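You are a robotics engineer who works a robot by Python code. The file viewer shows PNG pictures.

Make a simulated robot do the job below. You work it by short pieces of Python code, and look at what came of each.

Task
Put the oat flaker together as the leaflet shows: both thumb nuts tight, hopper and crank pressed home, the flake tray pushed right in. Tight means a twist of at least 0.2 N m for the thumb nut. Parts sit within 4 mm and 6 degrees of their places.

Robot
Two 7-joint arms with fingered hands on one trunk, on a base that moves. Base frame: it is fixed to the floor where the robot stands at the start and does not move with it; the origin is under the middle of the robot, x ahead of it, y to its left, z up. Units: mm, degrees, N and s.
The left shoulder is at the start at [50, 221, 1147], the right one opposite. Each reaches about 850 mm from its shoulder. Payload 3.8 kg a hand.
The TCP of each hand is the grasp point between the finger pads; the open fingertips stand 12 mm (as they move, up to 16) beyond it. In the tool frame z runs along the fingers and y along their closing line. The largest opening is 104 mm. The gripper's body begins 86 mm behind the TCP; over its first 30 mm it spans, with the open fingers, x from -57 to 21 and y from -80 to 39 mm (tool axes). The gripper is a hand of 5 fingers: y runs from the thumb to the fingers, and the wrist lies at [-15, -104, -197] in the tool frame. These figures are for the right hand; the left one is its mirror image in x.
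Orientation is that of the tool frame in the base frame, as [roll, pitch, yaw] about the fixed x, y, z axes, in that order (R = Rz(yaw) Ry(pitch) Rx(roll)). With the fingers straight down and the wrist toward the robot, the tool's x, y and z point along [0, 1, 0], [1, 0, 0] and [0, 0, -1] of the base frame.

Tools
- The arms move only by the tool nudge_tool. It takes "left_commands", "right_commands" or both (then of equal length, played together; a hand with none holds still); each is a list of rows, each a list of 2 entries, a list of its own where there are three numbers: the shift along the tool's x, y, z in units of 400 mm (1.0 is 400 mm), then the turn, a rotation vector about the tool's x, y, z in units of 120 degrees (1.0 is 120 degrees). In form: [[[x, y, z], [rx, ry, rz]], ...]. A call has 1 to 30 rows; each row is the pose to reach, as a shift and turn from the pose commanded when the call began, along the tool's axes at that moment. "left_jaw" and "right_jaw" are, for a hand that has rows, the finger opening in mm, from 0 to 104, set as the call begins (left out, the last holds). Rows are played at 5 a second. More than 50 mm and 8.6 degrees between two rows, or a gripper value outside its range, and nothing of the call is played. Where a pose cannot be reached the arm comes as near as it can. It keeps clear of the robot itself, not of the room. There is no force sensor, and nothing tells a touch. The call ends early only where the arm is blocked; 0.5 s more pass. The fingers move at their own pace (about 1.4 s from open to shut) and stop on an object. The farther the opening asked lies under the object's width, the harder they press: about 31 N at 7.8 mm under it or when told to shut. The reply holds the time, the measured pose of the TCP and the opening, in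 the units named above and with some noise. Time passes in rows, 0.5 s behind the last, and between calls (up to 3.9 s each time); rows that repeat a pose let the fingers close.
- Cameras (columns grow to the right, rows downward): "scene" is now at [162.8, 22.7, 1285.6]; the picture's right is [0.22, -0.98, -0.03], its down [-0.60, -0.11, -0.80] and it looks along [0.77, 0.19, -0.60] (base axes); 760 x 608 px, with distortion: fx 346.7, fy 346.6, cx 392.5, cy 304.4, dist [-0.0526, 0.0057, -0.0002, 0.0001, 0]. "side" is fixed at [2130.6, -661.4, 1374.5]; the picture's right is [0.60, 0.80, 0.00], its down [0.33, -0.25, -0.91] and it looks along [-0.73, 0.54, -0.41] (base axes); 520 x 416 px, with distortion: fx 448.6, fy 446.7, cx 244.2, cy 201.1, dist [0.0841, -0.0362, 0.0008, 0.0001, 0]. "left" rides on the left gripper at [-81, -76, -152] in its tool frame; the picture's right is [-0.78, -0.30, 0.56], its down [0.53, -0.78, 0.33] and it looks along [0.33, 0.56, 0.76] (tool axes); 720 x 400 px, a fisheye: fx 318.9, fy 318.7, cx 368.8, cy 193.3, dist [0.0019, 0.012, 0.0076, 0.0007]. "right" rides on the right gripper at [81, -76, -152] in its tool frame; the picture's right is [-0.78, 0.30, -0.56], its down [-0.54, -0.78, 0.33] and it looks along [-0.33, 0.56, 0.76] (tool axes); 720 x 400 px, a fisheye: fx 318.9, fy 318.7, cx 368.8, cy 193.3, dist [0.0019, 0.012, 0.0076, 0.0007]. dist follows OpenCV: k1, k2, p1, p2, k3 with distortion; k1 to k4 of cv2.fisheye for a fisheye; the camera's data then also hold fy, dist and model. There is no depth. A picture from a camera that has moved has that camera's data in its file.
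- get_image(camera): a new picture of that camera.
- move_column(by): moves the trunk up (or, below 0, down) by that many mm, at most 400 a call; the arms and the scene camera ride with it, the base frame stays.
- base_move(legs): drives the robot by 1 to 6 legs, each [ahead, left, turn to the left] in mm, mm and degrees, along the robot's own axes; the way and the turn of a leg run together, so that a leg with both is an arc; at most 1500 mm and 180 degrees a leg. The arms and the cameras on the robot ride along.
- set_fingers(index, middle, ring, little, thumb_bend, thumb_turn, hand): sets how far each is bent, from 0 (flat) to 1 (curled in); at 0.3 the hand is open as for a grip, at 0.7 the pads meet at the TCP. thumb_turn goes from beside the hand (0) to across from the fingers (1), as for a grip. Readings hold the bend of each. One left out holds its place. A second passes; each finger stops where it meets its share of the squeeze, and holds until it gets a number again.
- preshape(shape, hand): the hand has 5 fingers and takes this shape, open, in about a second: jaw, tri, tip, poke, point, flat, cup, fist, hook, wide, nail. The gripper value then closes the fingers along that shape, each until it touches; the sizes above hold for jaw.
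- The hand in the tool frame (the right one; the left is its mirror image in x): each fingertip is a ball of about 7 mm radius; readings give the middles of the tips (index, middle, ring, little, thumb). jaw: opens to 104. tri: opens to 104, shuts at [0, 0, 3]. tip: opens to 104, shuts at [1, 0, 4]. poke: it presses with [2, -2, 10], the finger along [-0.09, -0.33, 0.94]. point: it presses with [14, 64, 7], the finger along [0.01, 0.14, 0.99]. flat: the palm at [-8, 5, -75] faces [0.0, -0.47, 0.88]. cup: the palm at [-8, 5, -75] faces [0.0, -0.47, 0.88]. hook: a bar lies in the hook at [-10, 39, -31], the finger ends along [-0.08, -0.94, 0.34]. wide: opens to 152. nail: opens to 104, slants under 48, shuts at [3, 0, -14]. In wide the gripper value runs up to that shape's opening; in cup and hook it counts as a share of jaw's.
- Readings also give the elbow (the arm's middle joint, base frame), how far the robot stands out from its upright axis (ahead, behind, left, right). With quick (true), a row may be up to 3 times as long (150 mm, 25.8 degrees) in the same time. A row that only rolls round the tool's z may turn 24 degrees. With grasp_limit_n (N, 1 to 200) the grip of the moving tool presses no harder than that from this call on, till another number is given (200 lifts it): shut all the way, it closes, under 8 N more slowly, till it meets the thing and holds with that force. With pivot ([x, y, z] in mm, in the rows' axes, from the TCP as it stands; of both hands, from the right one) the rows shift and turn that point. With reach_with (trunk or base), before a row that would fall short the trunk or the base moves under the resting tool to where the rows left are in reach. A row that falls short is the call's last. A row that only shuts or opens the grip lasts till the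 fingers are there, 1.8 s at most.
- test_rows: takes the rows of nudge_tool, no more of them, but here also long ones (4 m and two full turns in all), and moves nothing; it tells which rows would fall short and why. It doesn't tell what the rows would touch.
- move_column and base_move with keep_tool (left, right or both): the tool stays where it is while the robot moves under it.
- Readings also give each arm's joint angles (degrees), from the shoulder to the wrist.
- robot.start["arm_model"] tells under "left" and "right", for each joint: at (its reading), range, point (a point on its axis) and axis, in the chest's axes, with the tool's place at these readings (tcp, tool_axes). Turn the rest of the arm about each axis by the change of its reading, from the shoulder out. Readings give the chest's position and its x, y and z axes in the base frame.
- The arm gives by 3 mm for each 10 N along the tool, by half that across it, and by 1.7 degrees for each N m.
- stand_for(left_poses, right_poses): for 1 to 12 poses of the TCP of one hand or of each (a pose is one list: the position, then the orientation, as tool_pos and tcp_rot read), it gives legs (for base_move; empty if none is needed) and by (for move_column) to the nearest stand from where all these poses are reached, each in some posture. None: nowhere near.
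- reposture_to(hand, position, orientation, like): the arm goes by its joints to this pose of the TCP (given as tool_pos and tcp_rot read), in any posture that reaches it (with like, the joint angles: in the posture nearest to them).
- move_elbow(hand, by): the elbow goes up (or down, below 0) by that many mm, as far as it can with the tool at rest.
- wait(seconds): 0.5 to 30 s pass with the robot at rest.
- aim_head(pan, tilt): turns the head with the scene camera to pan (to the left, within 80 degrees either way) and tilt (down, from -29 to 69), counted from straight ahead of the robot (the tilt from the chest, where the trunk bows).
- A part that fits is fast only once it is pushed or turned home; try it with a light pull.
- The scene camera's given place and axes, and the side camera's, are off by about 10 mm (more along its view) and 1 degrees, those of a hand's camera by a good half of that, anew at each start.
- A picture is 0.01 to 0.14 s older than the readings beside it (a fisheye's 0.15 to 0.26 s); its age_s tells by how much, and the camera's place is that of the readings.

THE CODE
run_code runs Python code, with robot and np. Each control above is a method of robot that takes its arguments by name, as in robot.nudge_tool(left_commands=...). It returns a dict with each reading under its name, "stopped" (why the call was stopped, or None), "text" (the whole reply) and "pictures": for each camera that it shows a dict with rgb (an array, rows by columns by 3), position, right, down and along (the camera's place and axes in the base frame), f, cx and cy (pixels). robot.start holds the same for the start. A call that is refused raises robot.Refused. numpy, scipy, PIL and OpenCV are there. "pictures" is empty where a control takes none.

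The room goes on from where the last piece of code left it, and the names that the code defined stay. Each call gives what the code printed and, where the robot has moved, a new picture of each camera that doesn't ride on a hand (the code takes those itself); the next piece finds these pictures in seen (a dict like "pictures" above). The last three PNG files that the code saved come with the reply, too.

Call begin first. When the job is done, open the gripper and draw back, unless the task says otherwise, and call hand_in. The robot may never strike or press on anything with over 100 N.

Request:
begin()

```text
The code runs in /workdir/runs/start0.
time_s: 0.0
left_tool_pos: [532.7, 268.3, 1029.3]
left_tcp_rot: [-180.0, 0.0, 90.0]
left_opening: 103.7
left_shape: jaw
left_bend: [0.3, 0.3, 0.3, 0.3, 0.3, 0.97]
left_fingertips: [[-6.8, 58.2, 2.6], [11.0, 58.9, 4.1], [27.6, 60.1, -0.2], [43.2, 57.4, -18.4], [0.2, -58.8, 2.4]]
left_joint angles: [48.9, 33.7, -8.8, 113.4, 35.9, -108.2, 20.7]
left_elbow: [233.2, 383.1, 978.3]
right_tool_pos: [450.0, -225.7, 1126.5]
right_tcp_rot: [180.0, 0.0, 90.0]
right_opening: 103.6
right_shape: jaw
right_bend: [0.3, 0.3, 0.3, 0.3, 0.3, 0.97]
right_fingertips: [[6.0, 57.0, 3.1], [-11.4, 58.9, 3.5], [-27.9, 58.9, -0.2], [-43.9, 57.3, -19.2], [0.3, -59.0, 2.4]]
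right_joint angles: [-1.3, 121.4, 34.6, 124.1, 99.5, -65.2, 52.8]
right_elbow: [103.9, -462.8, 1307.5]
trunk travel left (down, up): [-225.0, 231.0]
robot x, y, heading: [1.2, 0.1, 0.0]
stands out: [609.0, 316.0, 453.0, 541.0]
chest position: [11.5, -0.7, 1152.3]
chest axes: [[0.99, 0.0, -0.1411], [0.0, 1.0, 0.0], [0.1411, 0.0, 0.99]]
head pan, tilt: [12.6, 29.3]
at 0 s; pictures: scene, side
```

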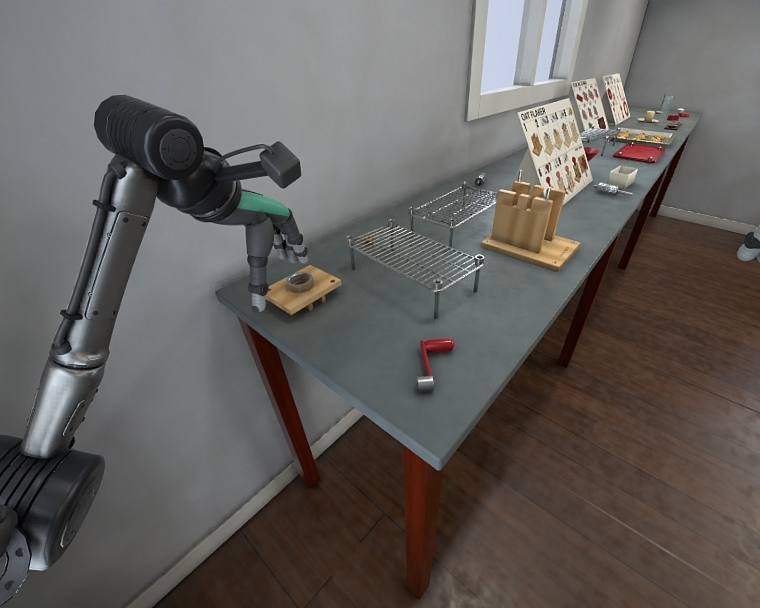

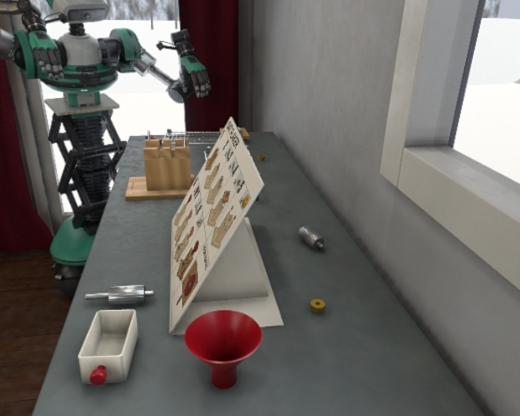

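```python
import numpy as np, cv2, json
from PIL import Image
print(robot.start.keys())
print(robot.start['text'] if 'text' in robot.start else '')
for k,v in robot.start['pictures'].items():
    print(k,{a:(b if a!='rgb' else b.shape) for a,b in v.items()})
print(json.dumps(robot.start['arm_model'],default=lambda x: np.array(x).tolist()))
def save(p,name,box=None,s=1):
    im=p['rgb'] if isinstance(p,dict) else p
    if box is not None: im=im[box[1]:box[3],box[0]:box[2]]
    if s!=1: im=cv2.resize(im,None,fx=s,fy=s,interpolation=cv2.INTER_CUBIC)
    Image.fromarray(im).save(name)
save(robot.start['pictures']['scene'],'a.png',(440,60,720,290),4)
save(robot.start['pictures']['side'],'b.png',None,2)
```

```text
dict_keys(['stopped', 'text', 'time_s', 'left_tool_pos', 'left_tcp_rot', 'left_opening', 'left_shape', 'left_bend', 'left_fingertips', 'left_joint angles', 'left_elbow', 'right_tool_pos', 'right_tcp_rot', 'right_opening', 'right_shape', 'right_bend', 'right_fingertips', 'right_joint angles', 'right_elbow', 'trunk travel left (down, up)', 'robot x, y, heading', 'stands out', 'chest position', 'chest axes', 'head pan, tilt', 'pictures', 'arm_model'])
time_s: 0.0
left_tool_pos: [532.7, 268.3, 1029.3]
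left_tcp_rot: [-180.0, 0.0, 90.0]
left_opening: 103.7
left_shape: jaw
left_bend: [0.3, 0.3, 0.3, 0.3, 0.3, 0.97]
left_fingertips: [[-6.8, 58.2, 2.6], [11.0, 58.9, 4.1], [27.6, 60.1, -0.2], [43.2, 57.4, -18.4], [0.2, -58.8, 2.4]]
left_joint angles: [48.9, 33.7, -8.8, 113.4, 35.9, -108.2, 20.7]
left_elbow: [233.2, 383.1, 978.3]
right_tool_pos: [450.0, -225.7, 1126.5]
right_tcp_rot: [180.0, 0.0, 90.0]
right_opening: 103.6
right_shape: jaw
right_bend: [0.3, 0.3, 0.3, 0.3, 0.3, 0.97]
right_fingertips: [[6.0, 57.0, 3.1], [-11.4, 58.9, 3.5], [-27.9, 58.9, -0.2], [-43.9, 57.3, -19.2], [0.3, -59.0, 2.4]]
right_joint angles: [-1.3, 121.4, 34.6, 124.1, 99.5, -65.2, 52.8]
right_elbow: [103.9, -462.8, 1307.5]
trunk travel left (down, up): [-225.0, 231.0]
robot x, y, heading: [1.2, 0.1, 0.0]
stands out: [609.0, 316.0, 453.0, 541.0]
chest position: [11.5, -0.7, 1152.3]
chest axes: [[0.99, 0.0, -0.1411], [0.0, 1.0, 0.0], [0.1411, 0.0, 0.99]]
head pan, tilt: [12.6, 29.3]
scene {'position': array([ 162.8,   22.7, 1285.6]), 'right': array([ 0.2158, -0.976 , -0.0308]), 'down': array([-0.5954, -0.1066, -0.7963]), 'along': array([ 0.7739,  0.1902, -0.6041]), 'f': 346.7, 'cx': 392.5, 'cy': 304.4, 'fy': 346.6, 'dist': array([-0.0526,  0.0057, -0.0002,  0.0001,  0.    ]), 'model': 'radial', 'age_s': 0.031, 'rgb': (608, 760, 3)}
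right {'position': array([ 373.4, -144.7, 1278.1]), 'right': array([ 0.2967, -0.776 ,  0.5567]), 'down': array([-0.776 , -0.5356, -0.3329]), 'along': array([ 0.5565, -0.3332, -0.7611]), 'f': 318.9, 'cx': 368.8, 'cy': 193.3, 'fy': 318.7, 'dist': array([0.0019, 0.012 , 0.0076, 0.0007]), 'model': 'fisheye', 'age_s': 0.21, 'rgb': (400, 720, 3)}
left {'position': array([ 456.9,  187. , 1178.8]), 'right': array([-0.2965, -0.7756, -0.5572]), 'down': array([-0.7771,  0.5351, -0.3313]), 'along': array([ 0.5551,  0.3347, -0.7614]), 'f': 318.9, 'cx': 368.8, 'cy': 193.3, 'fy': 318.7, 'dist': array([0.0019, 0.012 , 0.0076, 0.0007]), 'model': 'fisheye', 'age_s': 0.203, 'rgb': (400, 720, 3)}
side {'position': array([2130.6, -661.4, 1374.5]), 'right': array([0.5965, 0.8026, 0.    ]), 'down': array([ 0.3325, -0.2471, -0.9102]), 'along': array([-0.7305,  0.5429, -0.4143]), 'f': 448.6, 'cx': 244.2, 'cy': 201.1, 'fy': 446.7, 'dist': array([ 0.0841, -0.0362,  0.0008,  0.0001,  0.    ]), 'model': 'radial', 'age_s': 0.057, 'rgb': (416, 520, 3)}
{"left": {"at": [48.86, 33.66, -8.77, 113.37, 35.85, -108.17, 20.73], "range": [[-66.0, 170.0], [-23.0, 147.0], [-147.0, 147.0], [2.0, 144.0], [-164.0, 164.0], [-115.0, 115.0], [-172.0, 172.0]], "point": [[39.7, 152.1, 0.2], [39.7, 221.1, 0.2], [94.6, 269.7, -47.7], [243.9, 379.2, -139.3], [312.0, 357.5, -56.9], [402.6, 282.4, 132.6], [441.6, 282.4, 93.8]], "axis": [[0.0, -1.0, 0.0], [0.6577, 0.0, 0.7532], [-0.627, -0.5542, 0.5475], [0.3123, -0.8227, -0.4751], [-0.4064, 0.3363, -0.8496], [-0.2498, -0.9353, -0.2508], [-0.7084, 0.0, 0.7058]], "slides": [false, false, false, false, false, false, false], "tcp": [533.8, 267.4, -48.0], "tool_axes": [[-0.0001, 1.0, 0.0], [0.99, 0.0001, 0.141], [0.141, 0.0, -0.99]]}, "right": {"at": [-1.31, 121.39, 34.56, 124.14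, 99.54, -65.25, 52.8], "range": [[-66.0, 170.0], [-23.0, 147.0], [-147.0, 147.0], [2.0, 144.0], [-164.0, 164.0], [-115.0, 115.0], [-172.0, 172.0]], "point": [[39.7, -152.1, 0.2], [39.7, -221.1, 0.2], [40.7, -295.9, 45.9], [67.8, -461.6, 166.1], [153.7, -401.7, 196.3], [306.3, -240.3, 217.1], [345.2, -240.3, 178.2]], "axis": [[0.0, -1.0, 0.0], [-0.9997, 0.0, 0.0226], [0.0118, -0.8536, 0.5207], [-0.5513, 0.429, 0.7156], [0.6839, 0.7236, 0.0931], [0.5627, -0.6044, 0.564], [0.7081, 0.0002, -0.7061]], "slides": [false, false, false, false, false, false, false], "tcp": [437.4, -225.3, 36.5], "tool_axes": [[-0.0003, 1.0, 0.0], [0.9901, 0.0003, 0.1405], [0.1405, 0.0, -0.9901]]}}
at 0 s; pictures: a.png, b.png
```

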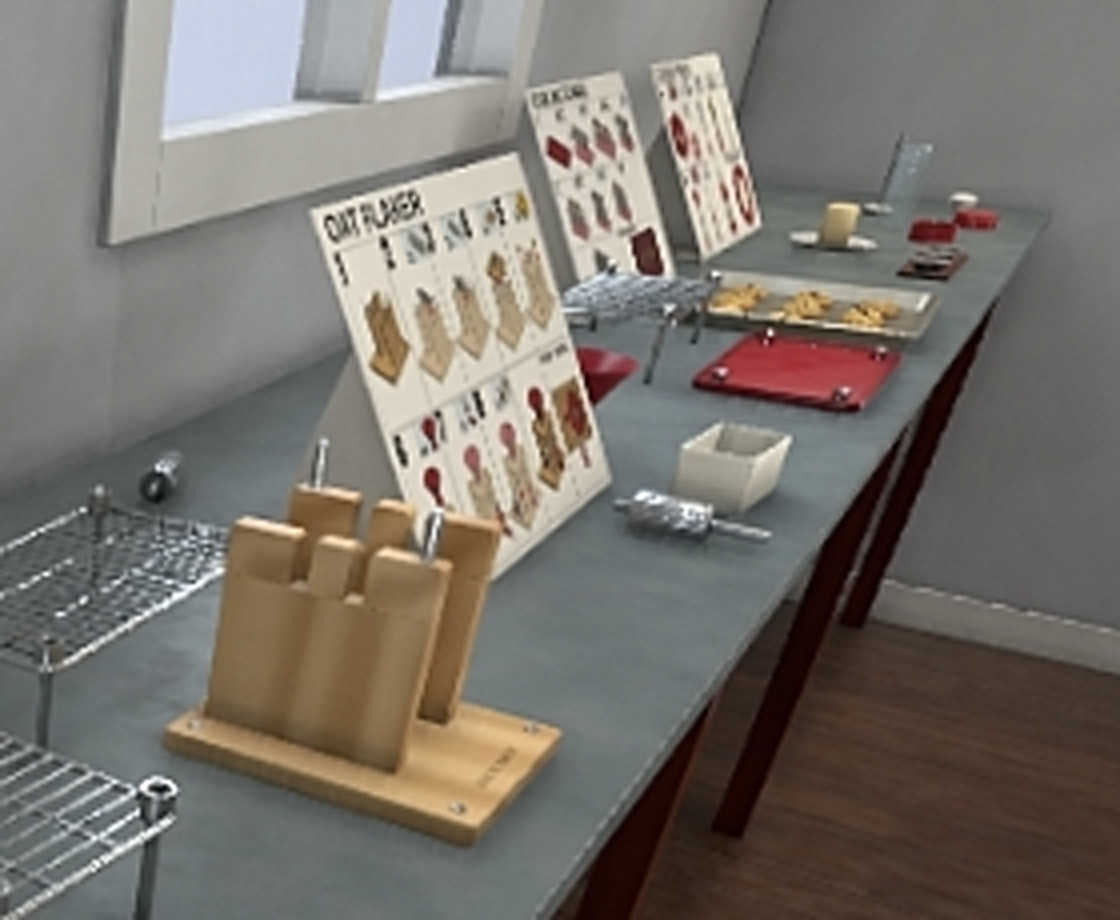

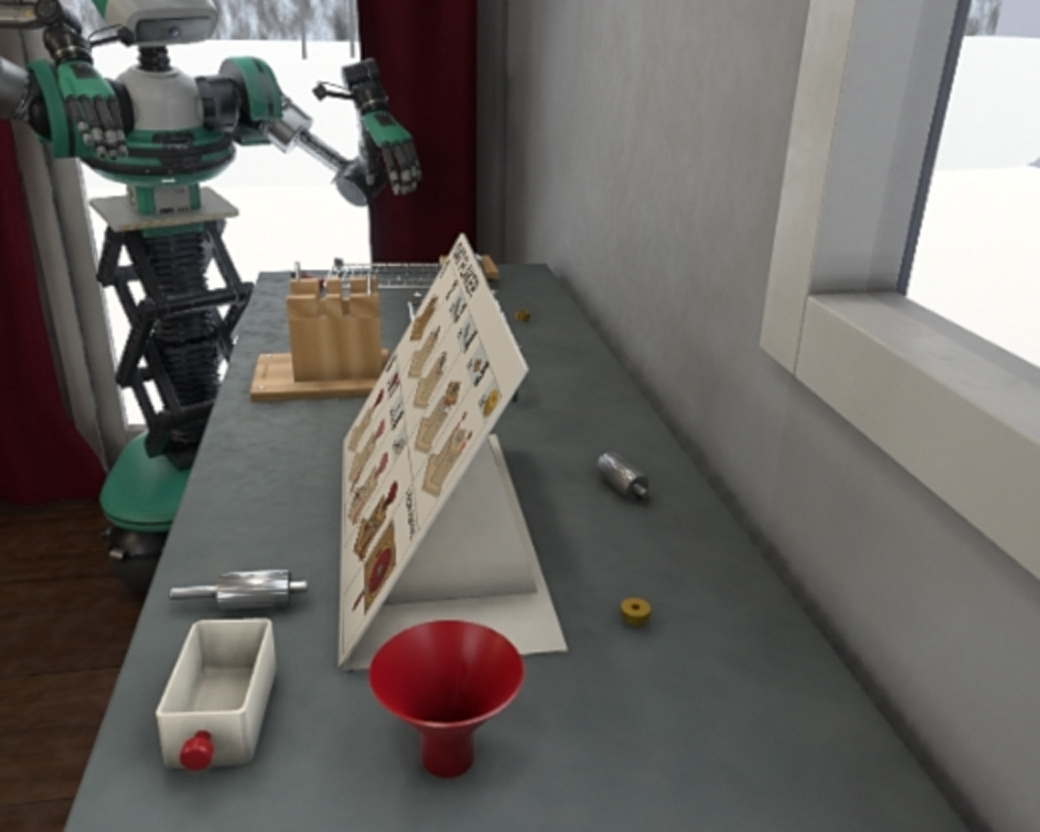

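```python
from scipy.spatial.transform import Rotation as Rot
def Kmat(p): return np.array([[p['f'],0,p['cx']],[0,p.get('fy',p['f']),p['cy']],[0,0,1.]])
def camR(p): return np.stack([p['right'],p['down'],p['along']],1)
def ray(p,uv):
    uv=np.array(uv,float).reshape(-1,1,2)
    if p['model']=='fisheye':
        n=cv2.fisheye.undistortPoints(uv,Kmat(p),np.array(p['dist'],float).reshape(4,1)).reshape(-1,2)
    else:
        n=cv2.undistortPointsIter(uv,Kmat(p),np.array(p['dist'],float),None,None,(3,50,1e-9)).reshape(-1,2)
    d=np.c_[n,np.ones(len(n))]@camR(p).T
    d/=np.linalg.norm(d,axis=1,keepdims=True)
    return d[0] if len(d)==1 else d
def proj(p,X):
    X=np.array(X,float).reshape(-1,3)
    c=(X-p['position'])@camR(p)
    if p['model']=='fisheye':
        r=np.hypot(c[:,0],c[:,1]); th=np.arctan2(r,c[:,2]); k=p['dist']
        td=th*(1+k[0]*th**2+k[1]*th**4+k[2]*th**6+k[3]*th**8)
        s=td/np.maximum(r,1e-9)
        u=np.c_[p['f']*c[:,0]*s+p['cx'],p['fy']*c[:,1]*s+p['cy']]
    else:
        u=cv2.projectPoints(c.reshape(-1,1,3),np.zeros(3),np.zeros(3),Kmat(p),np.array(p['dist'],float))[0].reshape(-1,2)
    return u[0] if len(u)==1 else u
def onz(p,uv,z):
    d=ray(p,uv); o=np.array(p['position'])
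    if d.ndim==1: return o+d*(z-o[2])/d[2]
    return o+d*((z-o[2])/d[:,2])[:,None]
def tri(obs):
    A=np.zeros((3,3));b=np.zeros(3)
    for p,uv in obs:
        d=ray(p,uv);M=np.eye(3)-np.outer(d,d);A+=M;b+=M@p['position']
    X=np.linalg.solve(A,b)
    res=[float(np.linalg.norm(np.cross(X-p['position'],ray(p,uv)))) for p,uv in obs]
    return X,np.round(res,1)
np.set_printoptions(precision=1,suppress=True,linewidth=160)
S=robot.start['pictures']['scene'];D=robot.start['pictures']['side']
print('roller',tri([(S,(480,180)),(D,(311,238))]))
print('roller2',tri([(S,(607,188)),(D,(127,295))]))
print('corner',tri([(S,(216,291)),(D,(274,132))]))
print('corner',tri([(S,(440,462)),(D,(129,136))]))
print('leaf top',tri([(S,(518,112)),(D,(231,117))]))
print('leaf top',tri([(S,(569,98)),(D,(263,185))]))
print('floor',onz(S,(418,597),0))
```

```text
roller (array([1499.6,   -2.7,  872. ]), array([0.2, 0.2]))
roller2 (array([1461.1, -431.4,  879.6]), array([2.6, 2.6]))
corner (array([697.2, 565.5, 848.4]), array([3.3, 3.3]))
corner (array([401.5,  29. , 849.4]), array([4., 4.]))
leaf top (array([1305.4,  -84.3, 1127.8]), array([1.5, 1.5]))
leaf top (array([1669.7, -286. , 1129. ]), array([0.8, 0.8]))
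floor [426.7  44.5   0. ]
at 0 s; pictures: none, as the robot has not moved
```

```python
r=robot.aim_head(pan=-40,tilt=35)
print(r['text'])
p=robot.get_image(camera='left')['pictures']['left']; save(p,'a.png',None,1.5)
p=robot.get_image(camera='right')['pictures']['right']; save(p,'b.png',None,1.5)
```

```text
time_s: 1.6
left_tool_pos: [532.7, 268.3, 1029.4]
left_tcp_rot: [-180.0, 0.0, 90.0]
left_opening: 103.7
left_shape: jaw
left_bend: [0.3, 0.3, 0.3, 0.3, 0.3, 0.97]
left_fingertips: [[-6.8, 58.2, 2.6], [11.0, 58.9, 4.1], [27.6, 60.1, -0.2], [43.2, 57.4, -18.4], [0.2, -58.8, 2.4]]
left_joint angles: [48.9, 33.7, -8.8, 113.4, 35.9, -108.2, 20.7]
left_elbow: [233.2, 383.1, 978.3]
right_tool_pos: [450.0, -225.7, 1126.5]
right_tcp_rot: [180.0, 0.0, 90.0]
right_opening: 103.6
right_shape: jaw
right_bend: [0.3, 0.3, 0.3, 0.3, 0.3, 0.97]
right_fingertips: [[6.0, 57.0, 3.1], [-11.4, 58.9, 3.5], [-27.9, 58.9, -0.2], [-43.9, 57.3, -19.2], [0.3, -59.0, 2.4]]
right_joint angles: [-1.3, 121.4, 34.6, 124.1, 99.5, -65.3, 52.8]
right_elbow: [103.9, -462.8, 1307.5]
trunk travel left (down, up): [-225.0, 231.0]
robot x, y, heading: [1.2, 0.1, 0.0]
stands out: [609.0, 316.0, 453.0, 541.0]
chest position: [11.5, -0.7, 1152.3]
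chest axes: [[0.99, 0.0, -0.141], [0.0, 1.0, 0.0], [0.141, 0.0, 0.99]]
head pan, tilt: [-39.9, 35.1]
at 2 s; pictures: scene, side, a.png, b.png
```

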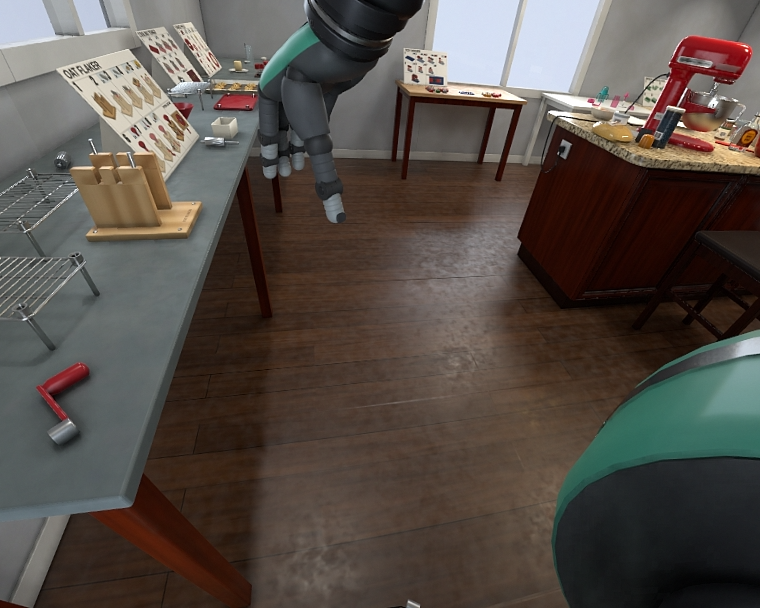

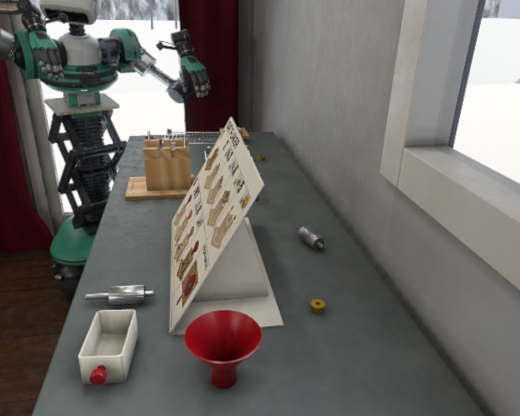

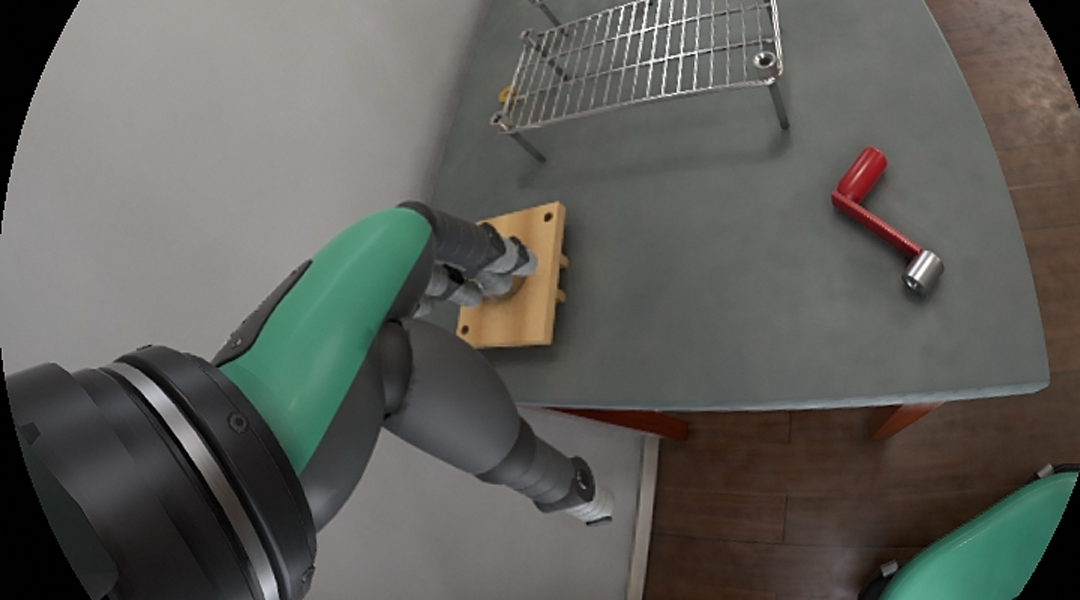

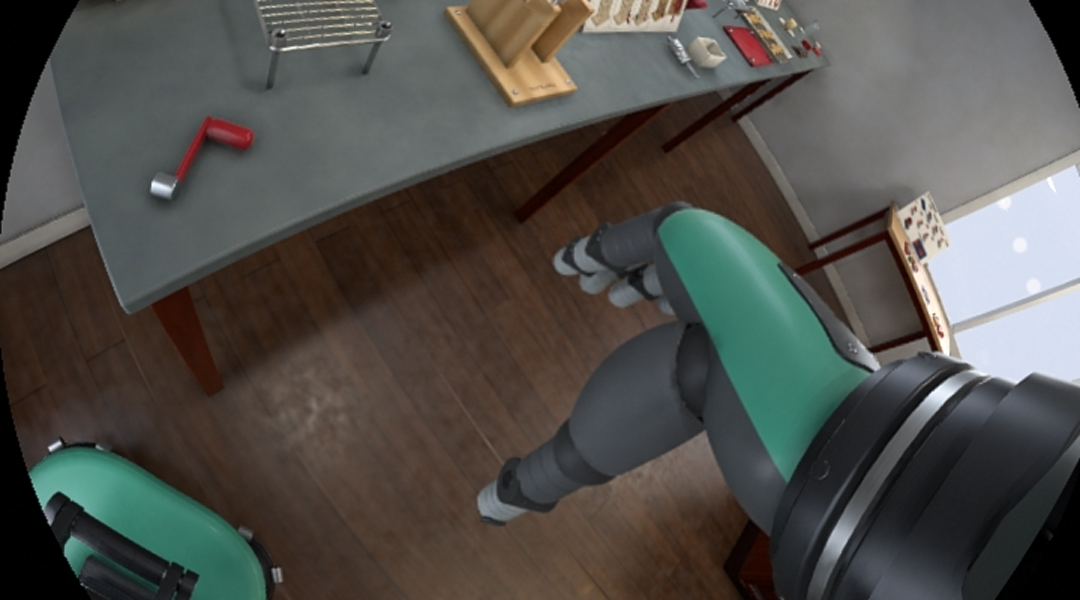

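```python
S2=seen['scene']
TZ=850
for uv in [(130,503),(215,250),(255,130)]: print(onz(S2,uv,TZ))
print('island',onz(S2,(565,305),0),onz(S2,(518,252),0),onz(S2,(635,327),0))
print('legs',onz(S2,(267,316),0))
O=np.array([401.5,29.]); ang=np.radians(-28.9)
U=np.array([np.cos(ang),np.sin(ang),0]);V=np.array([-np.sin(ang),np.cos(ang),0]);Z=np.array([0,0,1.])
def T(X): 
    X=np.array(X,float); d=X-np.r_[O,0]; return np.stack([d@U,d@V,X[...,2]],-1)
def W(u,v,z): return np.r_[O,0]+u*U+v*V+z*Z
for n,uv in dict(crank=(430,365),lid=(303,292),base1=(482,246),base2=(559,270),base3=(579,246),roll=(480,182),roll2=(607,191),tray=(622,182),nut=(371,239),leafL=(555,212),leafR=(592,182)).items(): print(n,T(onz(S,uv,TZ)))
for n,uv in dict(nut1=(262,159),nut2=(318,308),hopper=(224,380),tray=(105,372),leaf=(170,333),leafb=(283,325)).items(): print(n,T(onz(D,uv,TZ)))
print(T(onz(S2,(215,250),TZ)),T(onz(S2,(255,130),TZ)),T(onz(S2,(635,327),0)),T(onz(S2,(565,305),0)))
last=r
def upd(r):
    global last
    last=r
    if r.get('stopped'): print('STOPPED:',r['stopped'])
    return r
def pose(h,r=None):
    r=r or last
    return np.array(r[h+'_tool_pos'],float),Rot.from_euler('xyz',r[h+'_tcp_rot'],degrees=True).as_matrix()
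cmd={}
def sync(h=None):
    for k in ([h] if h else ['left','right']): cmd[k]=pose(k)
sync()
def mkrows(h,wps,step=40,astep=7,start=None):
    p0,R0=start or cmd[h]; rows=[]; pa,Ra=p0,R0
    for p,R in wps:
        p=pa if p is None else np.array(p,float); R=Ra if R is None else R
        rv=Rot.from_matrix(Ra.T@R).as_rotvec()
        n=max(1,int(np.ceil(np.linalg.norm(p-pa)/step)),int(np.ceil(np.degrees(np.linalg.norm(rv))/astep)))
        for i in range(1,n+1):
            rows.append((pa+(p-pa)*i/n,Ra@Rot.from_rotvec(rv*i/n).as_matrix()))
        pa,Ra=p,R
    return rows
def rel(base,rows):
    p0,R0=base
    return [[(R0.T@(p-p0)/400).tolist(),(np.degrees(Rot.from_matrix(R0.T@R).as_rotvec())/120).tolist()] for p,R in rows]
def path(h,wps,step=40,astep=7,jaw=None,quiet=False,**kw):
    rows=mkrows(h,wps,step,astep)
    while rows:
        ch,rows=rows[:30],rows[30:]
        a={h+'_commands':rel(cmd[h],ch)}
        if jaw is not None: a[h+'_jaw']=jaw
        r=upd(robot.nudge_tool(**a,**kw))
        cmd[h]=ch[-1]
        if r['stopped']:
            print(r['text']); sync(h); break
    p,R=pose(h)
    if not quiet: print(h,'T',T(p),'err',p-cmd[h][0],'aerr %.1f'%np.degrees(Rot.from_matrix(R.T@cmd[h][1]).magnitude()),'open',last[h+'_opening'],'q',last[h+'_joint angles'])
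    return r
def go(h,p=None,R=None,**kw): return path(h,[(p,R)],**kw)
def test(h,wps):
    rows=[(cmd[h][0] if p is None else np.array(p,float),cmd[h][1] if R is None else R) for p,R in wps]
    r=robot.test_rows(**{h+'_commands':rel(cmd[h],rows)})
    return r['text']
def img(c): return robot.get_image(camera=c)['pictures'][c]
print(test('left',[([450,240,1150],None)]))
go('left',[450,240,1150])
```

```text
[396.5  47.  850. ]
[ 839.3 -199.8  850. ]
[1635.  -623.1  850. ]
island [  594.8 -1964.      0. ] [ 1121.4 -2221.1     0. ] [  232.1 -2155.5     0. ]
legs [1483.3 -480.3    0. ]
crank [129.3 108.  850. ]
lid [125.1 453.7 850. ]
base1 [557.5 253.7 850. ]
base2 [565.   52.1 850. ]
base3 [717.6  54.9 850. ]
roll [1017.7  523.5  850. ]
roll2 [1214.8  114.1  850. ]
tray [1360.6   96.8  850. ]
nut [404.9 514.9 850. ]
leafL [903.4 188.8 850. ]
leafR [1285.5  187.   850. ]
nut1 [354.5 497.5 850. ]
nut2 [1196.5  456.6  850. ]
hopper [1342.2  269.3  850. ]
tray [1300.3   92.   850. ]
leaf [1227.8  187.7  850. ]
leafb [1234.2  382.7  850. ]
[493.8  11.3 850. ] [1395.    25.2  850. ] [  907.4 -1994.4     0. ] [ 1132.4 -1651.3     0. ]
every row is in reach
left fingertips at the last pose, as now bent (base frame): [[508.0, 233.0, 1147.0], [509.0, 250.0, 1146.0], [510.0, 267.0, 1150.0], [507.0, 282.0, 1169.0], [391.0, 239.0, 1148.0]]
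left T [ -57.4  210.9 1148.4] err [ 3.2  1.4 -1.6] aerr 0.0 open 103.7 q [74.8, 51.3, -23.8, 120.7, 65.4, -115.7, 43.0]
at 3 s; pictures: scene, side
```

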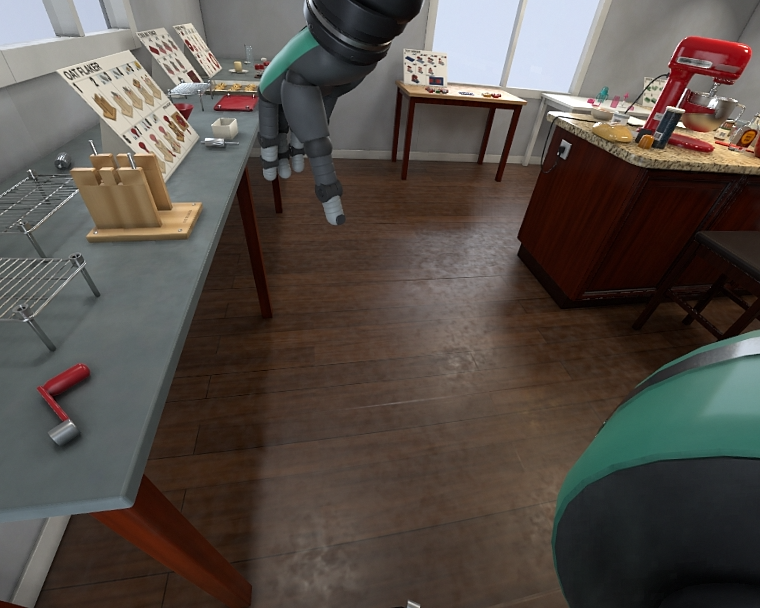

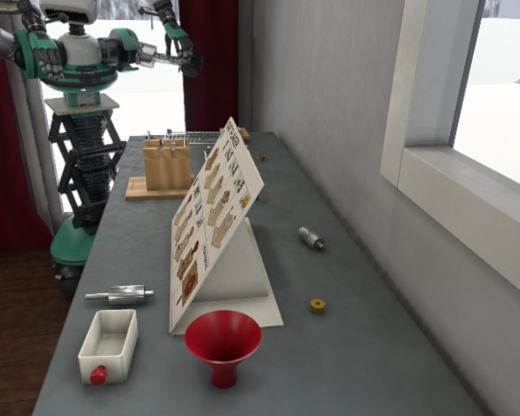

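```python
def rpose():
    return np.array(last['robot x, y, heading'],float)
def leg_to(u,v,hd=None):
    x,y,h=rpose(); d=W(u,v,0)[:2]-[x,y]; c,s=np.cos(np.radians(h)),np.sin(np.radians(h))
    return [float(c*d[0]+s*d[1]),float(-s*d[0]+c*d[1]),0.]
def drive(u,v,**kw):
    r=upd(robot.base_move(legs=[leg_to(u,v)],**kw)); sync(); x,y,h=rpose(); print('robot',T([x,y,0])[:2],h); return r
def turn(hd,**kw):
    r=upd(robot.base_move(legs=[[0,0,float(hd-rpose()[2])]],**kw)); sync(); x,y,h=rpose(); print('robot',T([x,y,0])[:2],h); return r
drive(-250,-600)
drive(300,-620)
turn(61.1)
drive(1060,-520)
r=upd(robot.aim_head(pan=0,tilt=20))
print(r['text'])
```

```text
robot [-245.6 -606.8] 0.1
robot [ 302.2 -621.9] -0.6
robot [ 305.  -622.3] 59.4
robot [1067.5 -517.9] 60.4
time_s: 19.6
left_tool_pos: [1101.9, -424.6, 1148.2]
left_tcp_rot: [179.9, 0.0, 150.3]
left_opening: 103.7
left_shape: jaw
left_bend: [0.3, 0.3, 0.3, 0.3, 0.3, 0.97]
left_fingertips: [[-6.8, 58.2, 2.6], [11.0, 58.9, 4.1], [27.6, 60.1, -0.2], [43.2, 57.4, -18.4], [0.2, -58.8, 2.4]]
left_joint angles: [74.8, 51.2, -23.7, 120.6, 65.4, -115.7, 43.0]
left_elbow: [821.7, -513.5, 1097.8]
right_tool_pos: [1506.1, -660.8, 1126.2]
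right_tcp_rot: [-179.9, 0.0, 150.4]
right_opening: 103.6
right_shape: jaw
right_bend: [0.3, 0.3, 0.3, 0.3, 0.3, 0.97]
right_fingertips: [[6.0, 57.0, 3.1], [-11.4, 58.9, 3.5], [-27.9, 58.9, -0.2], [-43.9, 57.3, -19.2], [0.3, -59.0, 2.4]]
right_joint angles: [-1.5, 121.4, 34.5, 124.2, 99.4, -65.1, 52.8]
right_elbow: [1536.4, -1081.1, 1309.7]
trunk travel left (down, up): [-226.0, 230.0]
robot x, y, heading: [1085.6, -940.3, 60.4]
stands out: [529.0, 353.0, 522.0, 540.0]
chest position: [1092.1, -929.7, 1152.5]
chest axes: [[0.4908, 0.86, -0.1397], [-0.8685, 0.4957, 0.0], [0.0692, 0.1214, 0.9902]]
head pan, tilt: [0.0, 20.1]
at 20 s; pictures: scene, side
```

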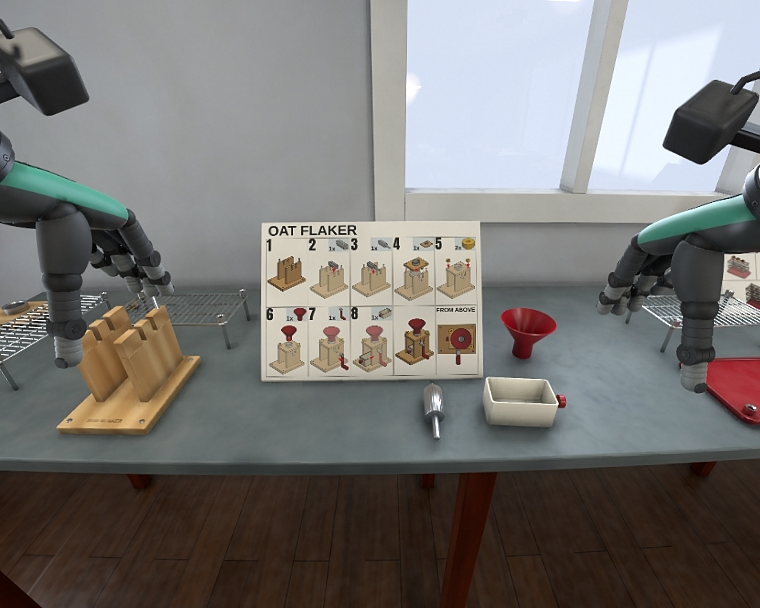

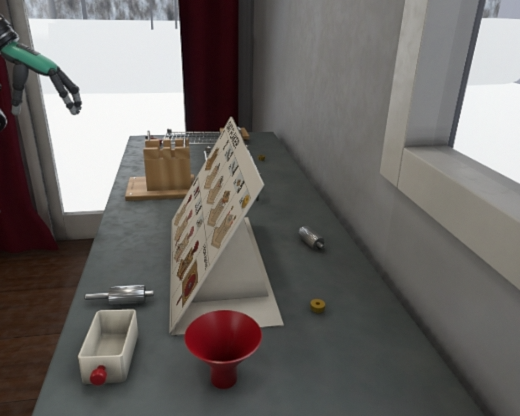

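```python
S3=seen['scene']
save(S3,'a.png',(255,215,490,390),5)
drive(1070,-360)
r=upd(robot.move_column(by=-50)); sync()
print(r['text'])
S4=img('scene')
save(S4,'b.png',(220,200,540,450),4)
```

```text
robot [1069.6 -350.8] 60.5
time_s: 22.9
left_tool_pos: [1184.2, -282.2, 1097.8]
left_tcp_rot: [-179.9, 0.0, 150.4]
left_opening: 103.7
left_shape: jaw
left_bend: [0.3, 0.3, 0.3, 0.3, 0.3, 0.97]
left_fingertips: [[-6.8, 58.2, 2.6], [11.0, 58.9, 4.1], [27.6, 60.1, -0.2], [43.2, 57.4, -18.4], [0.2, -58.8, 2.4]]
left_joint angles: [80.8, 54.7, -24.8, 123.0, 70.3, -115.4, 45.8]
left_elbow: [896.9, -357.3, 1050.0]
right_tool_pos: [1586.7, -516.7, 1077.7]
right_tcp_rot: [179.9, 0.0, 150.6]
right_opening: 103.6
right_shape: jaw
right_bend: [0.3, 0.3, 0.3, 0.3, 0.3, 0.97]
right_fingertips: [[6.0, 57.0, 3.1], [-11.4, 58.9, 3.5], [-27.9, 58.9, -0.2], [-43.9, 57.3, -19.2], [0.3, -59.0, 2.4]]
right_joint angles: [8.8, 121.5, 30.6, 126.8, 102.0, -65.4, 52.7]
right_elbow: [1623.2, -934.5, 1254.4]
trunk travel left (down, up): [-176.0, 280.0]
robot x, y, heading: [1168.3, -795.2, 60.5]
stands out: [529.0, 383.0, 532.0, 541.0]
chest position: [1184.0, -770.4, 1100.9]
chest axes: [[0.4832, 0.8514, -0.2039], [-0.8697, 0.4936, 0.0], [0.1007, 0.1773, 0.979]]
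head pan, tilt: [0.1, 20.1]
at 23 s; pictures: scene, side, a.png, b.png
```

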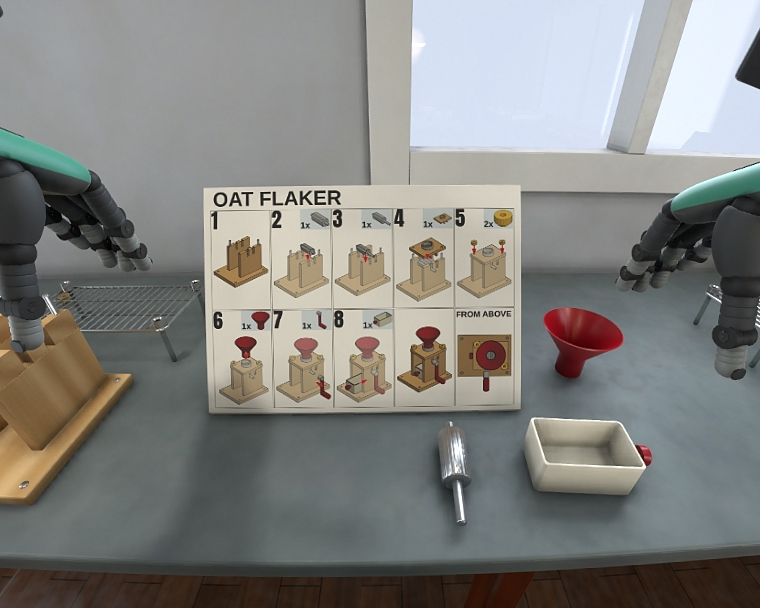

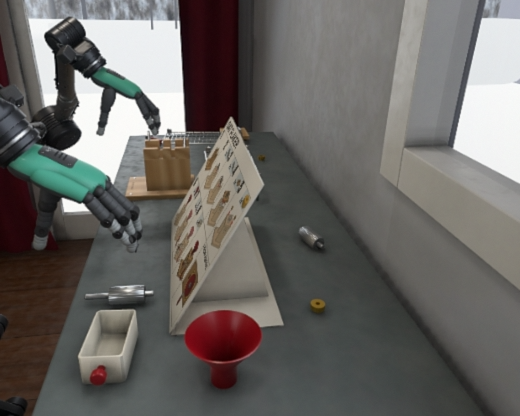

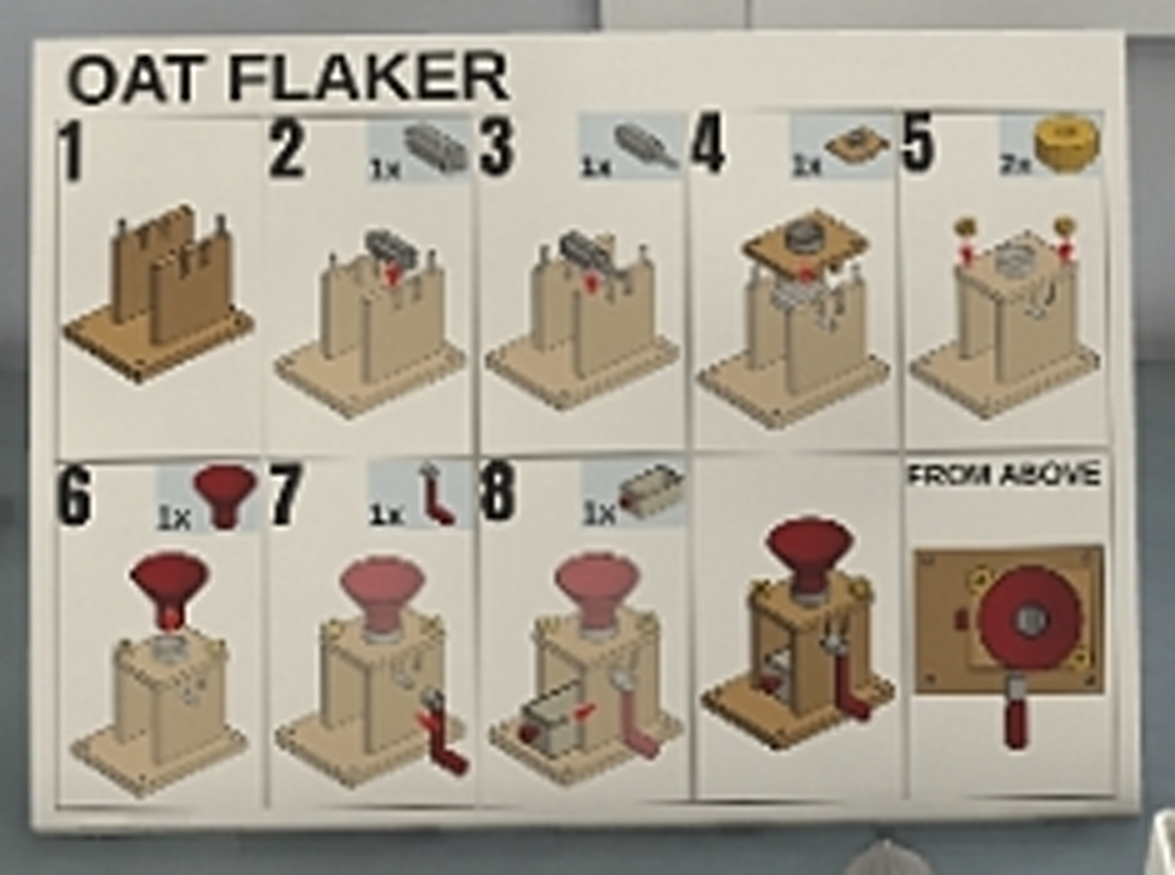

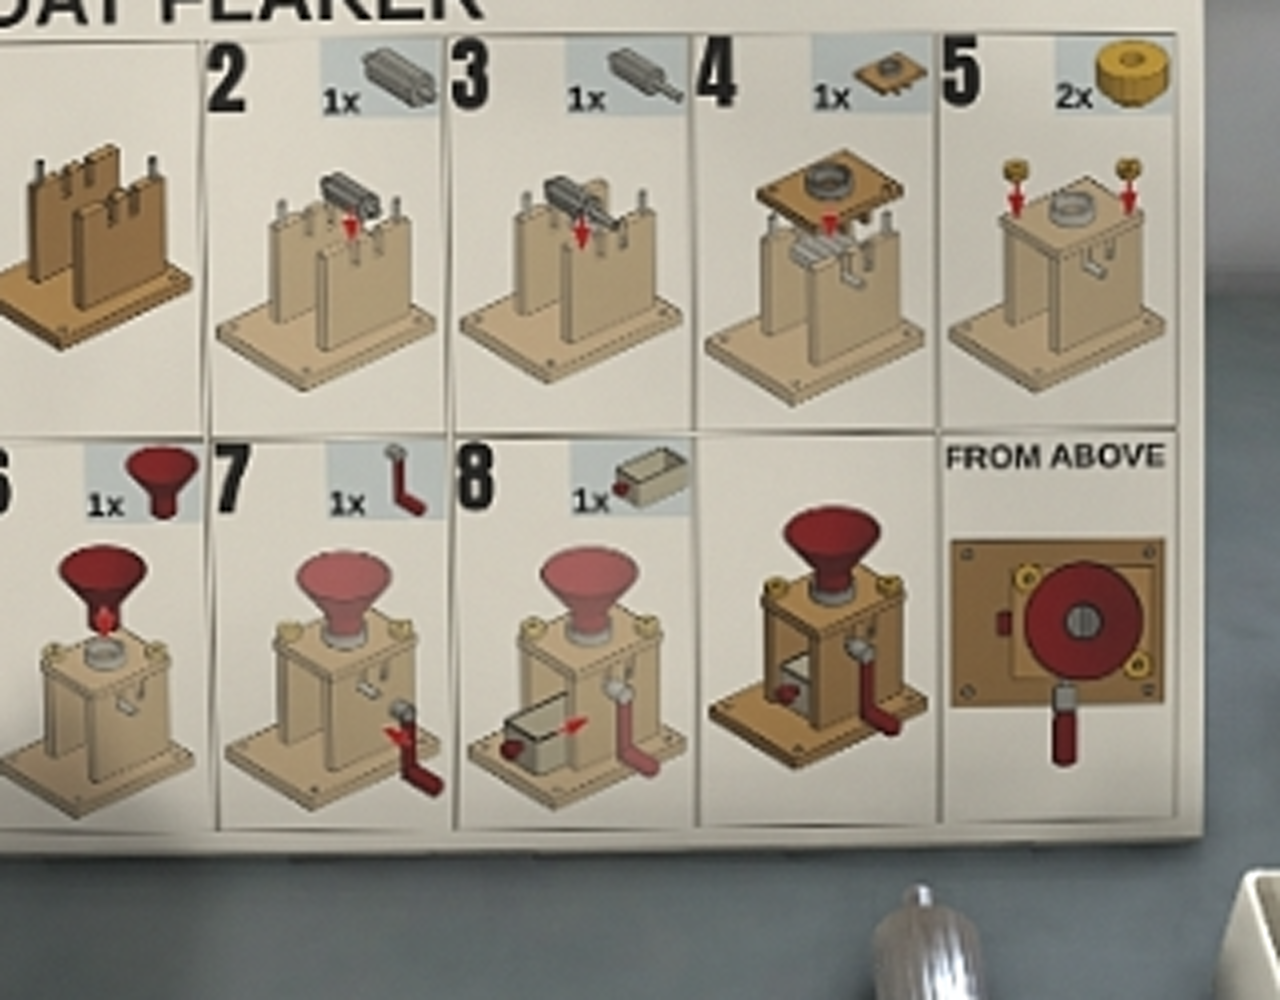

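```python
ims=[img('scene')['rgb'].astype(np.float32) for i in range(6)]
m=np.mean(ims,0).astype(np.uint8)
save(m,'a.png',(205,205,400,310),7)
save(m,'b.png',(385,205,525,415),6)
save(m,'c.png',(205,305,400,412),7)
```

```text
at 23 s; pictures: a.png, b.png, c.png
```

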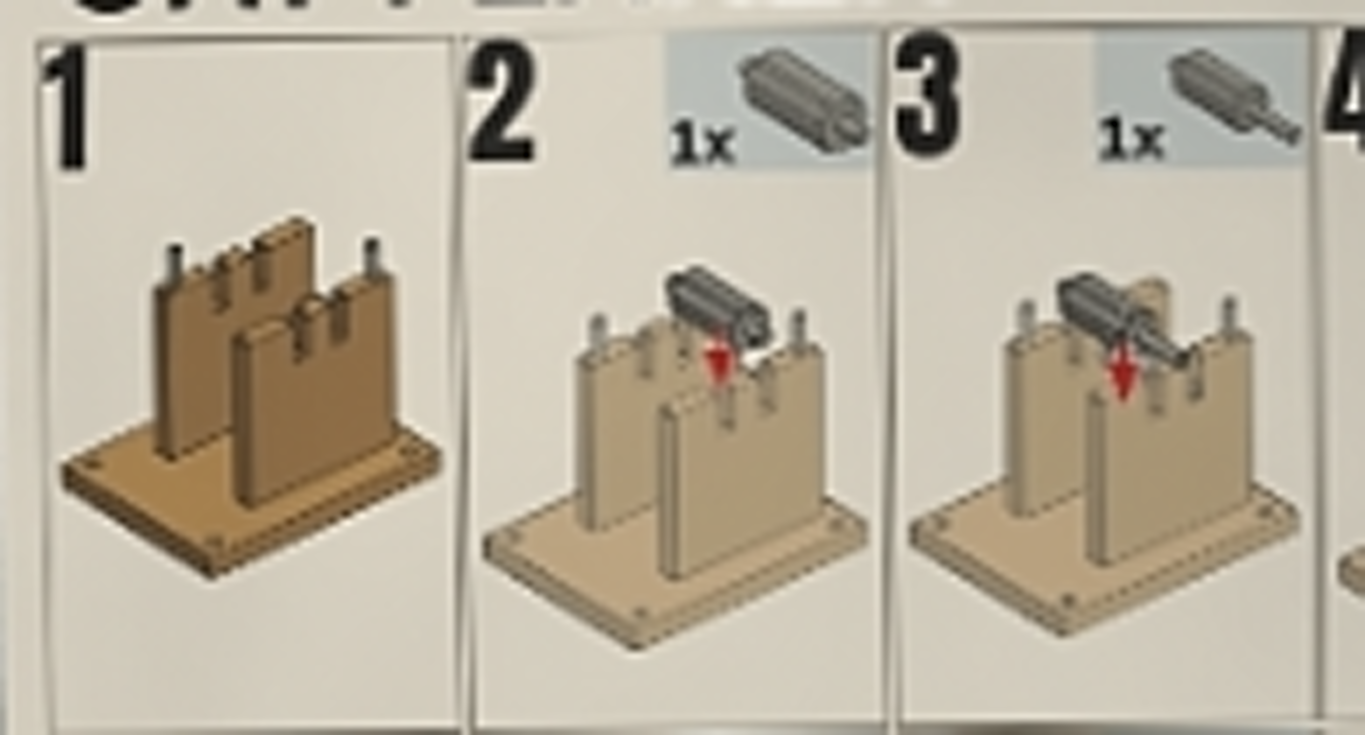

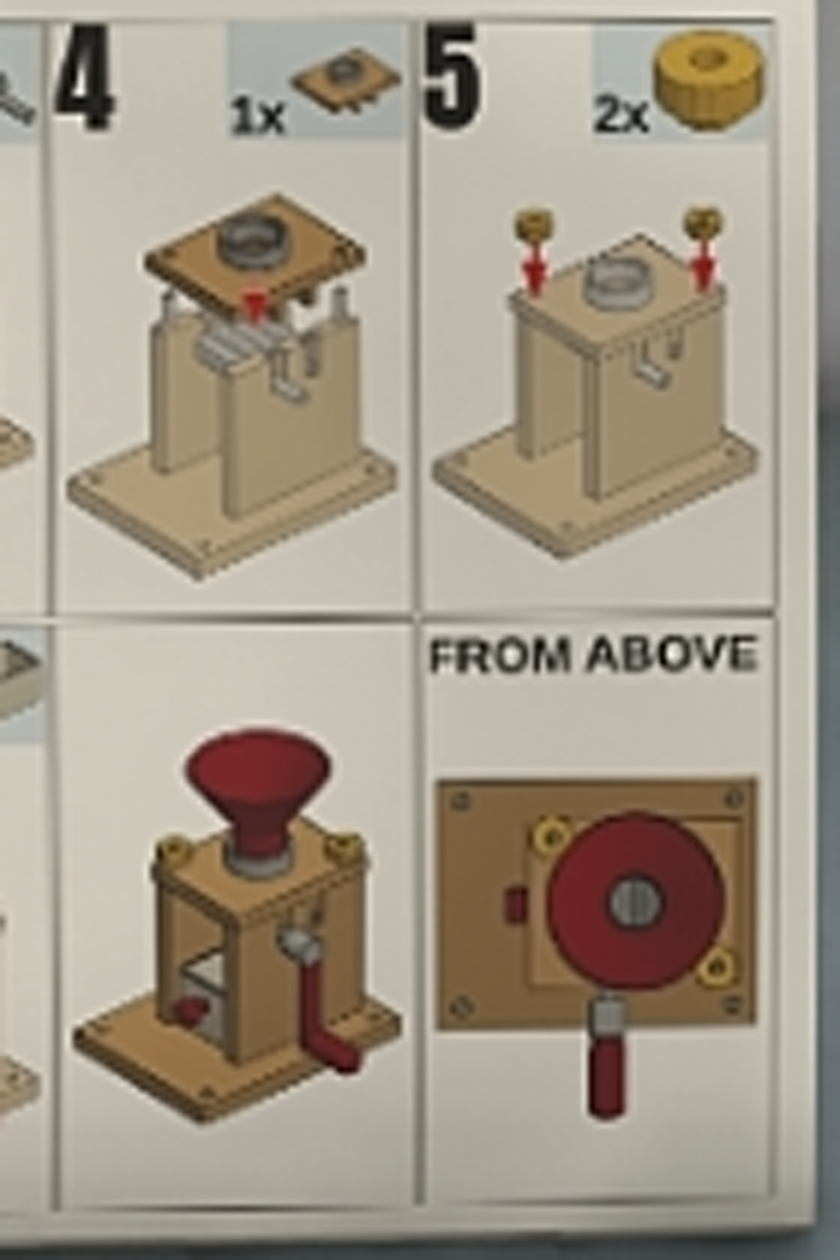

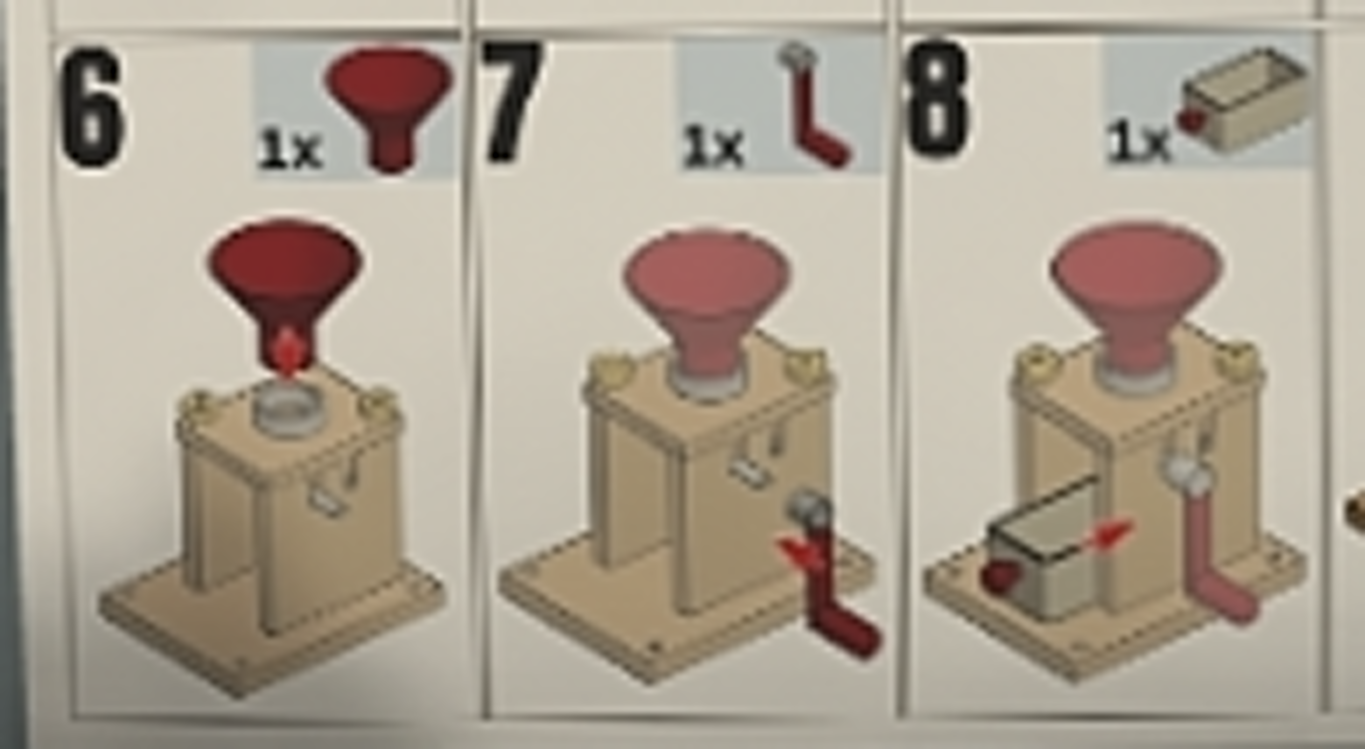

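```python
R0=np.stack([-U,V,-Z],1)
def RT(yaw=0,pitch=0,roll=0):
    # yaw about Z (left +), pitch about right axis (fingers forward +), roll about forward axis
    return Rot.from_rotvec(Z*np.radians(yaw)).as_matrix()@Rot.from_rotvec(U*np.radians(pitch)).as_matrix()@Rot.from_rotvec(V*np.radians(roll)).as_matrix()@R0
CAL=[]
def grab(c,n=1,keep=True):
    ps=[img(c) for i in range(n)]
    p=dict(ps[-1]); p['rgb']=np.mean([q['rgb'].astype(np.float32) for q in ps],0).round().astype(np.uint8); p['cam']=c
    p['position']=np.mean([q['position'] for q in ps],0)
    if keep: CAL.append(p)
    return p
grab('scene',2)
r=upd(robot.move_column(by=130)); sync()
print(last['chest position'],last['chest axes'],T(pose('left')[0]),T(pose('right')[0]))
drive(1070,-450)
grab('scene',2)
for wp in [(W(1250,20,1100),RT(0,30)),(W(1200,50,1050),RT(20,50)),(W(1150,40,1100),RT(-20,30))]:
    print(test('right',[wp]))
```

```text
[1162.8, -806.1, 1234.9] [[0.4927, 0.868, -0.0617], [-0.8697, 0.4936, 0.0], [0.0304, 0.0537, 0.9981]] [ 836.8  105.1 1227.1] [1301.6   96.1 1205.6]
robot [1068.5 -455.8] 60.2
every row is in reach
right fingertips at the last pose, as now bent (base frame): [[1527.0, -507.0, 1126.0], [1542.0, -513.0, 1126.0], [1556.0, -523.0, 1129.0], [1564.0, -540.0, 1145.0], [1483.0, -599.0, 1069.0]]
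every row is in reach
right fingertips at the last pose, as now bent (base frame): [[1478.0, -464.0, 1092.0], [1495.0, -466.0, 1092.0], [1511.0, -471.0, 1095.0], [1524.0, -489.0, 1105.0], [1472.0, -541.0, 1003.0]]
right hand would fall short: row 1 (row 1: joint 1, 2 at its end (1 is at the shoulder); short by 14.0 mm and 2.0 degrees; another posture of the arm reaches the last pose; with reach_with the robot looks for a place from which the rows are in reach)
right fingertips at the last pose, as now bent (base frame): [[1464.0, -450.0, 1126.0], [1476.0, -462.0, 1126.0], [1486.0, -476.0, 1129.0], [1488.0, -495.0, 1145.0], [1391.0, -522.0, 1069.0]]
at 27 s; pictures: scene, side
```

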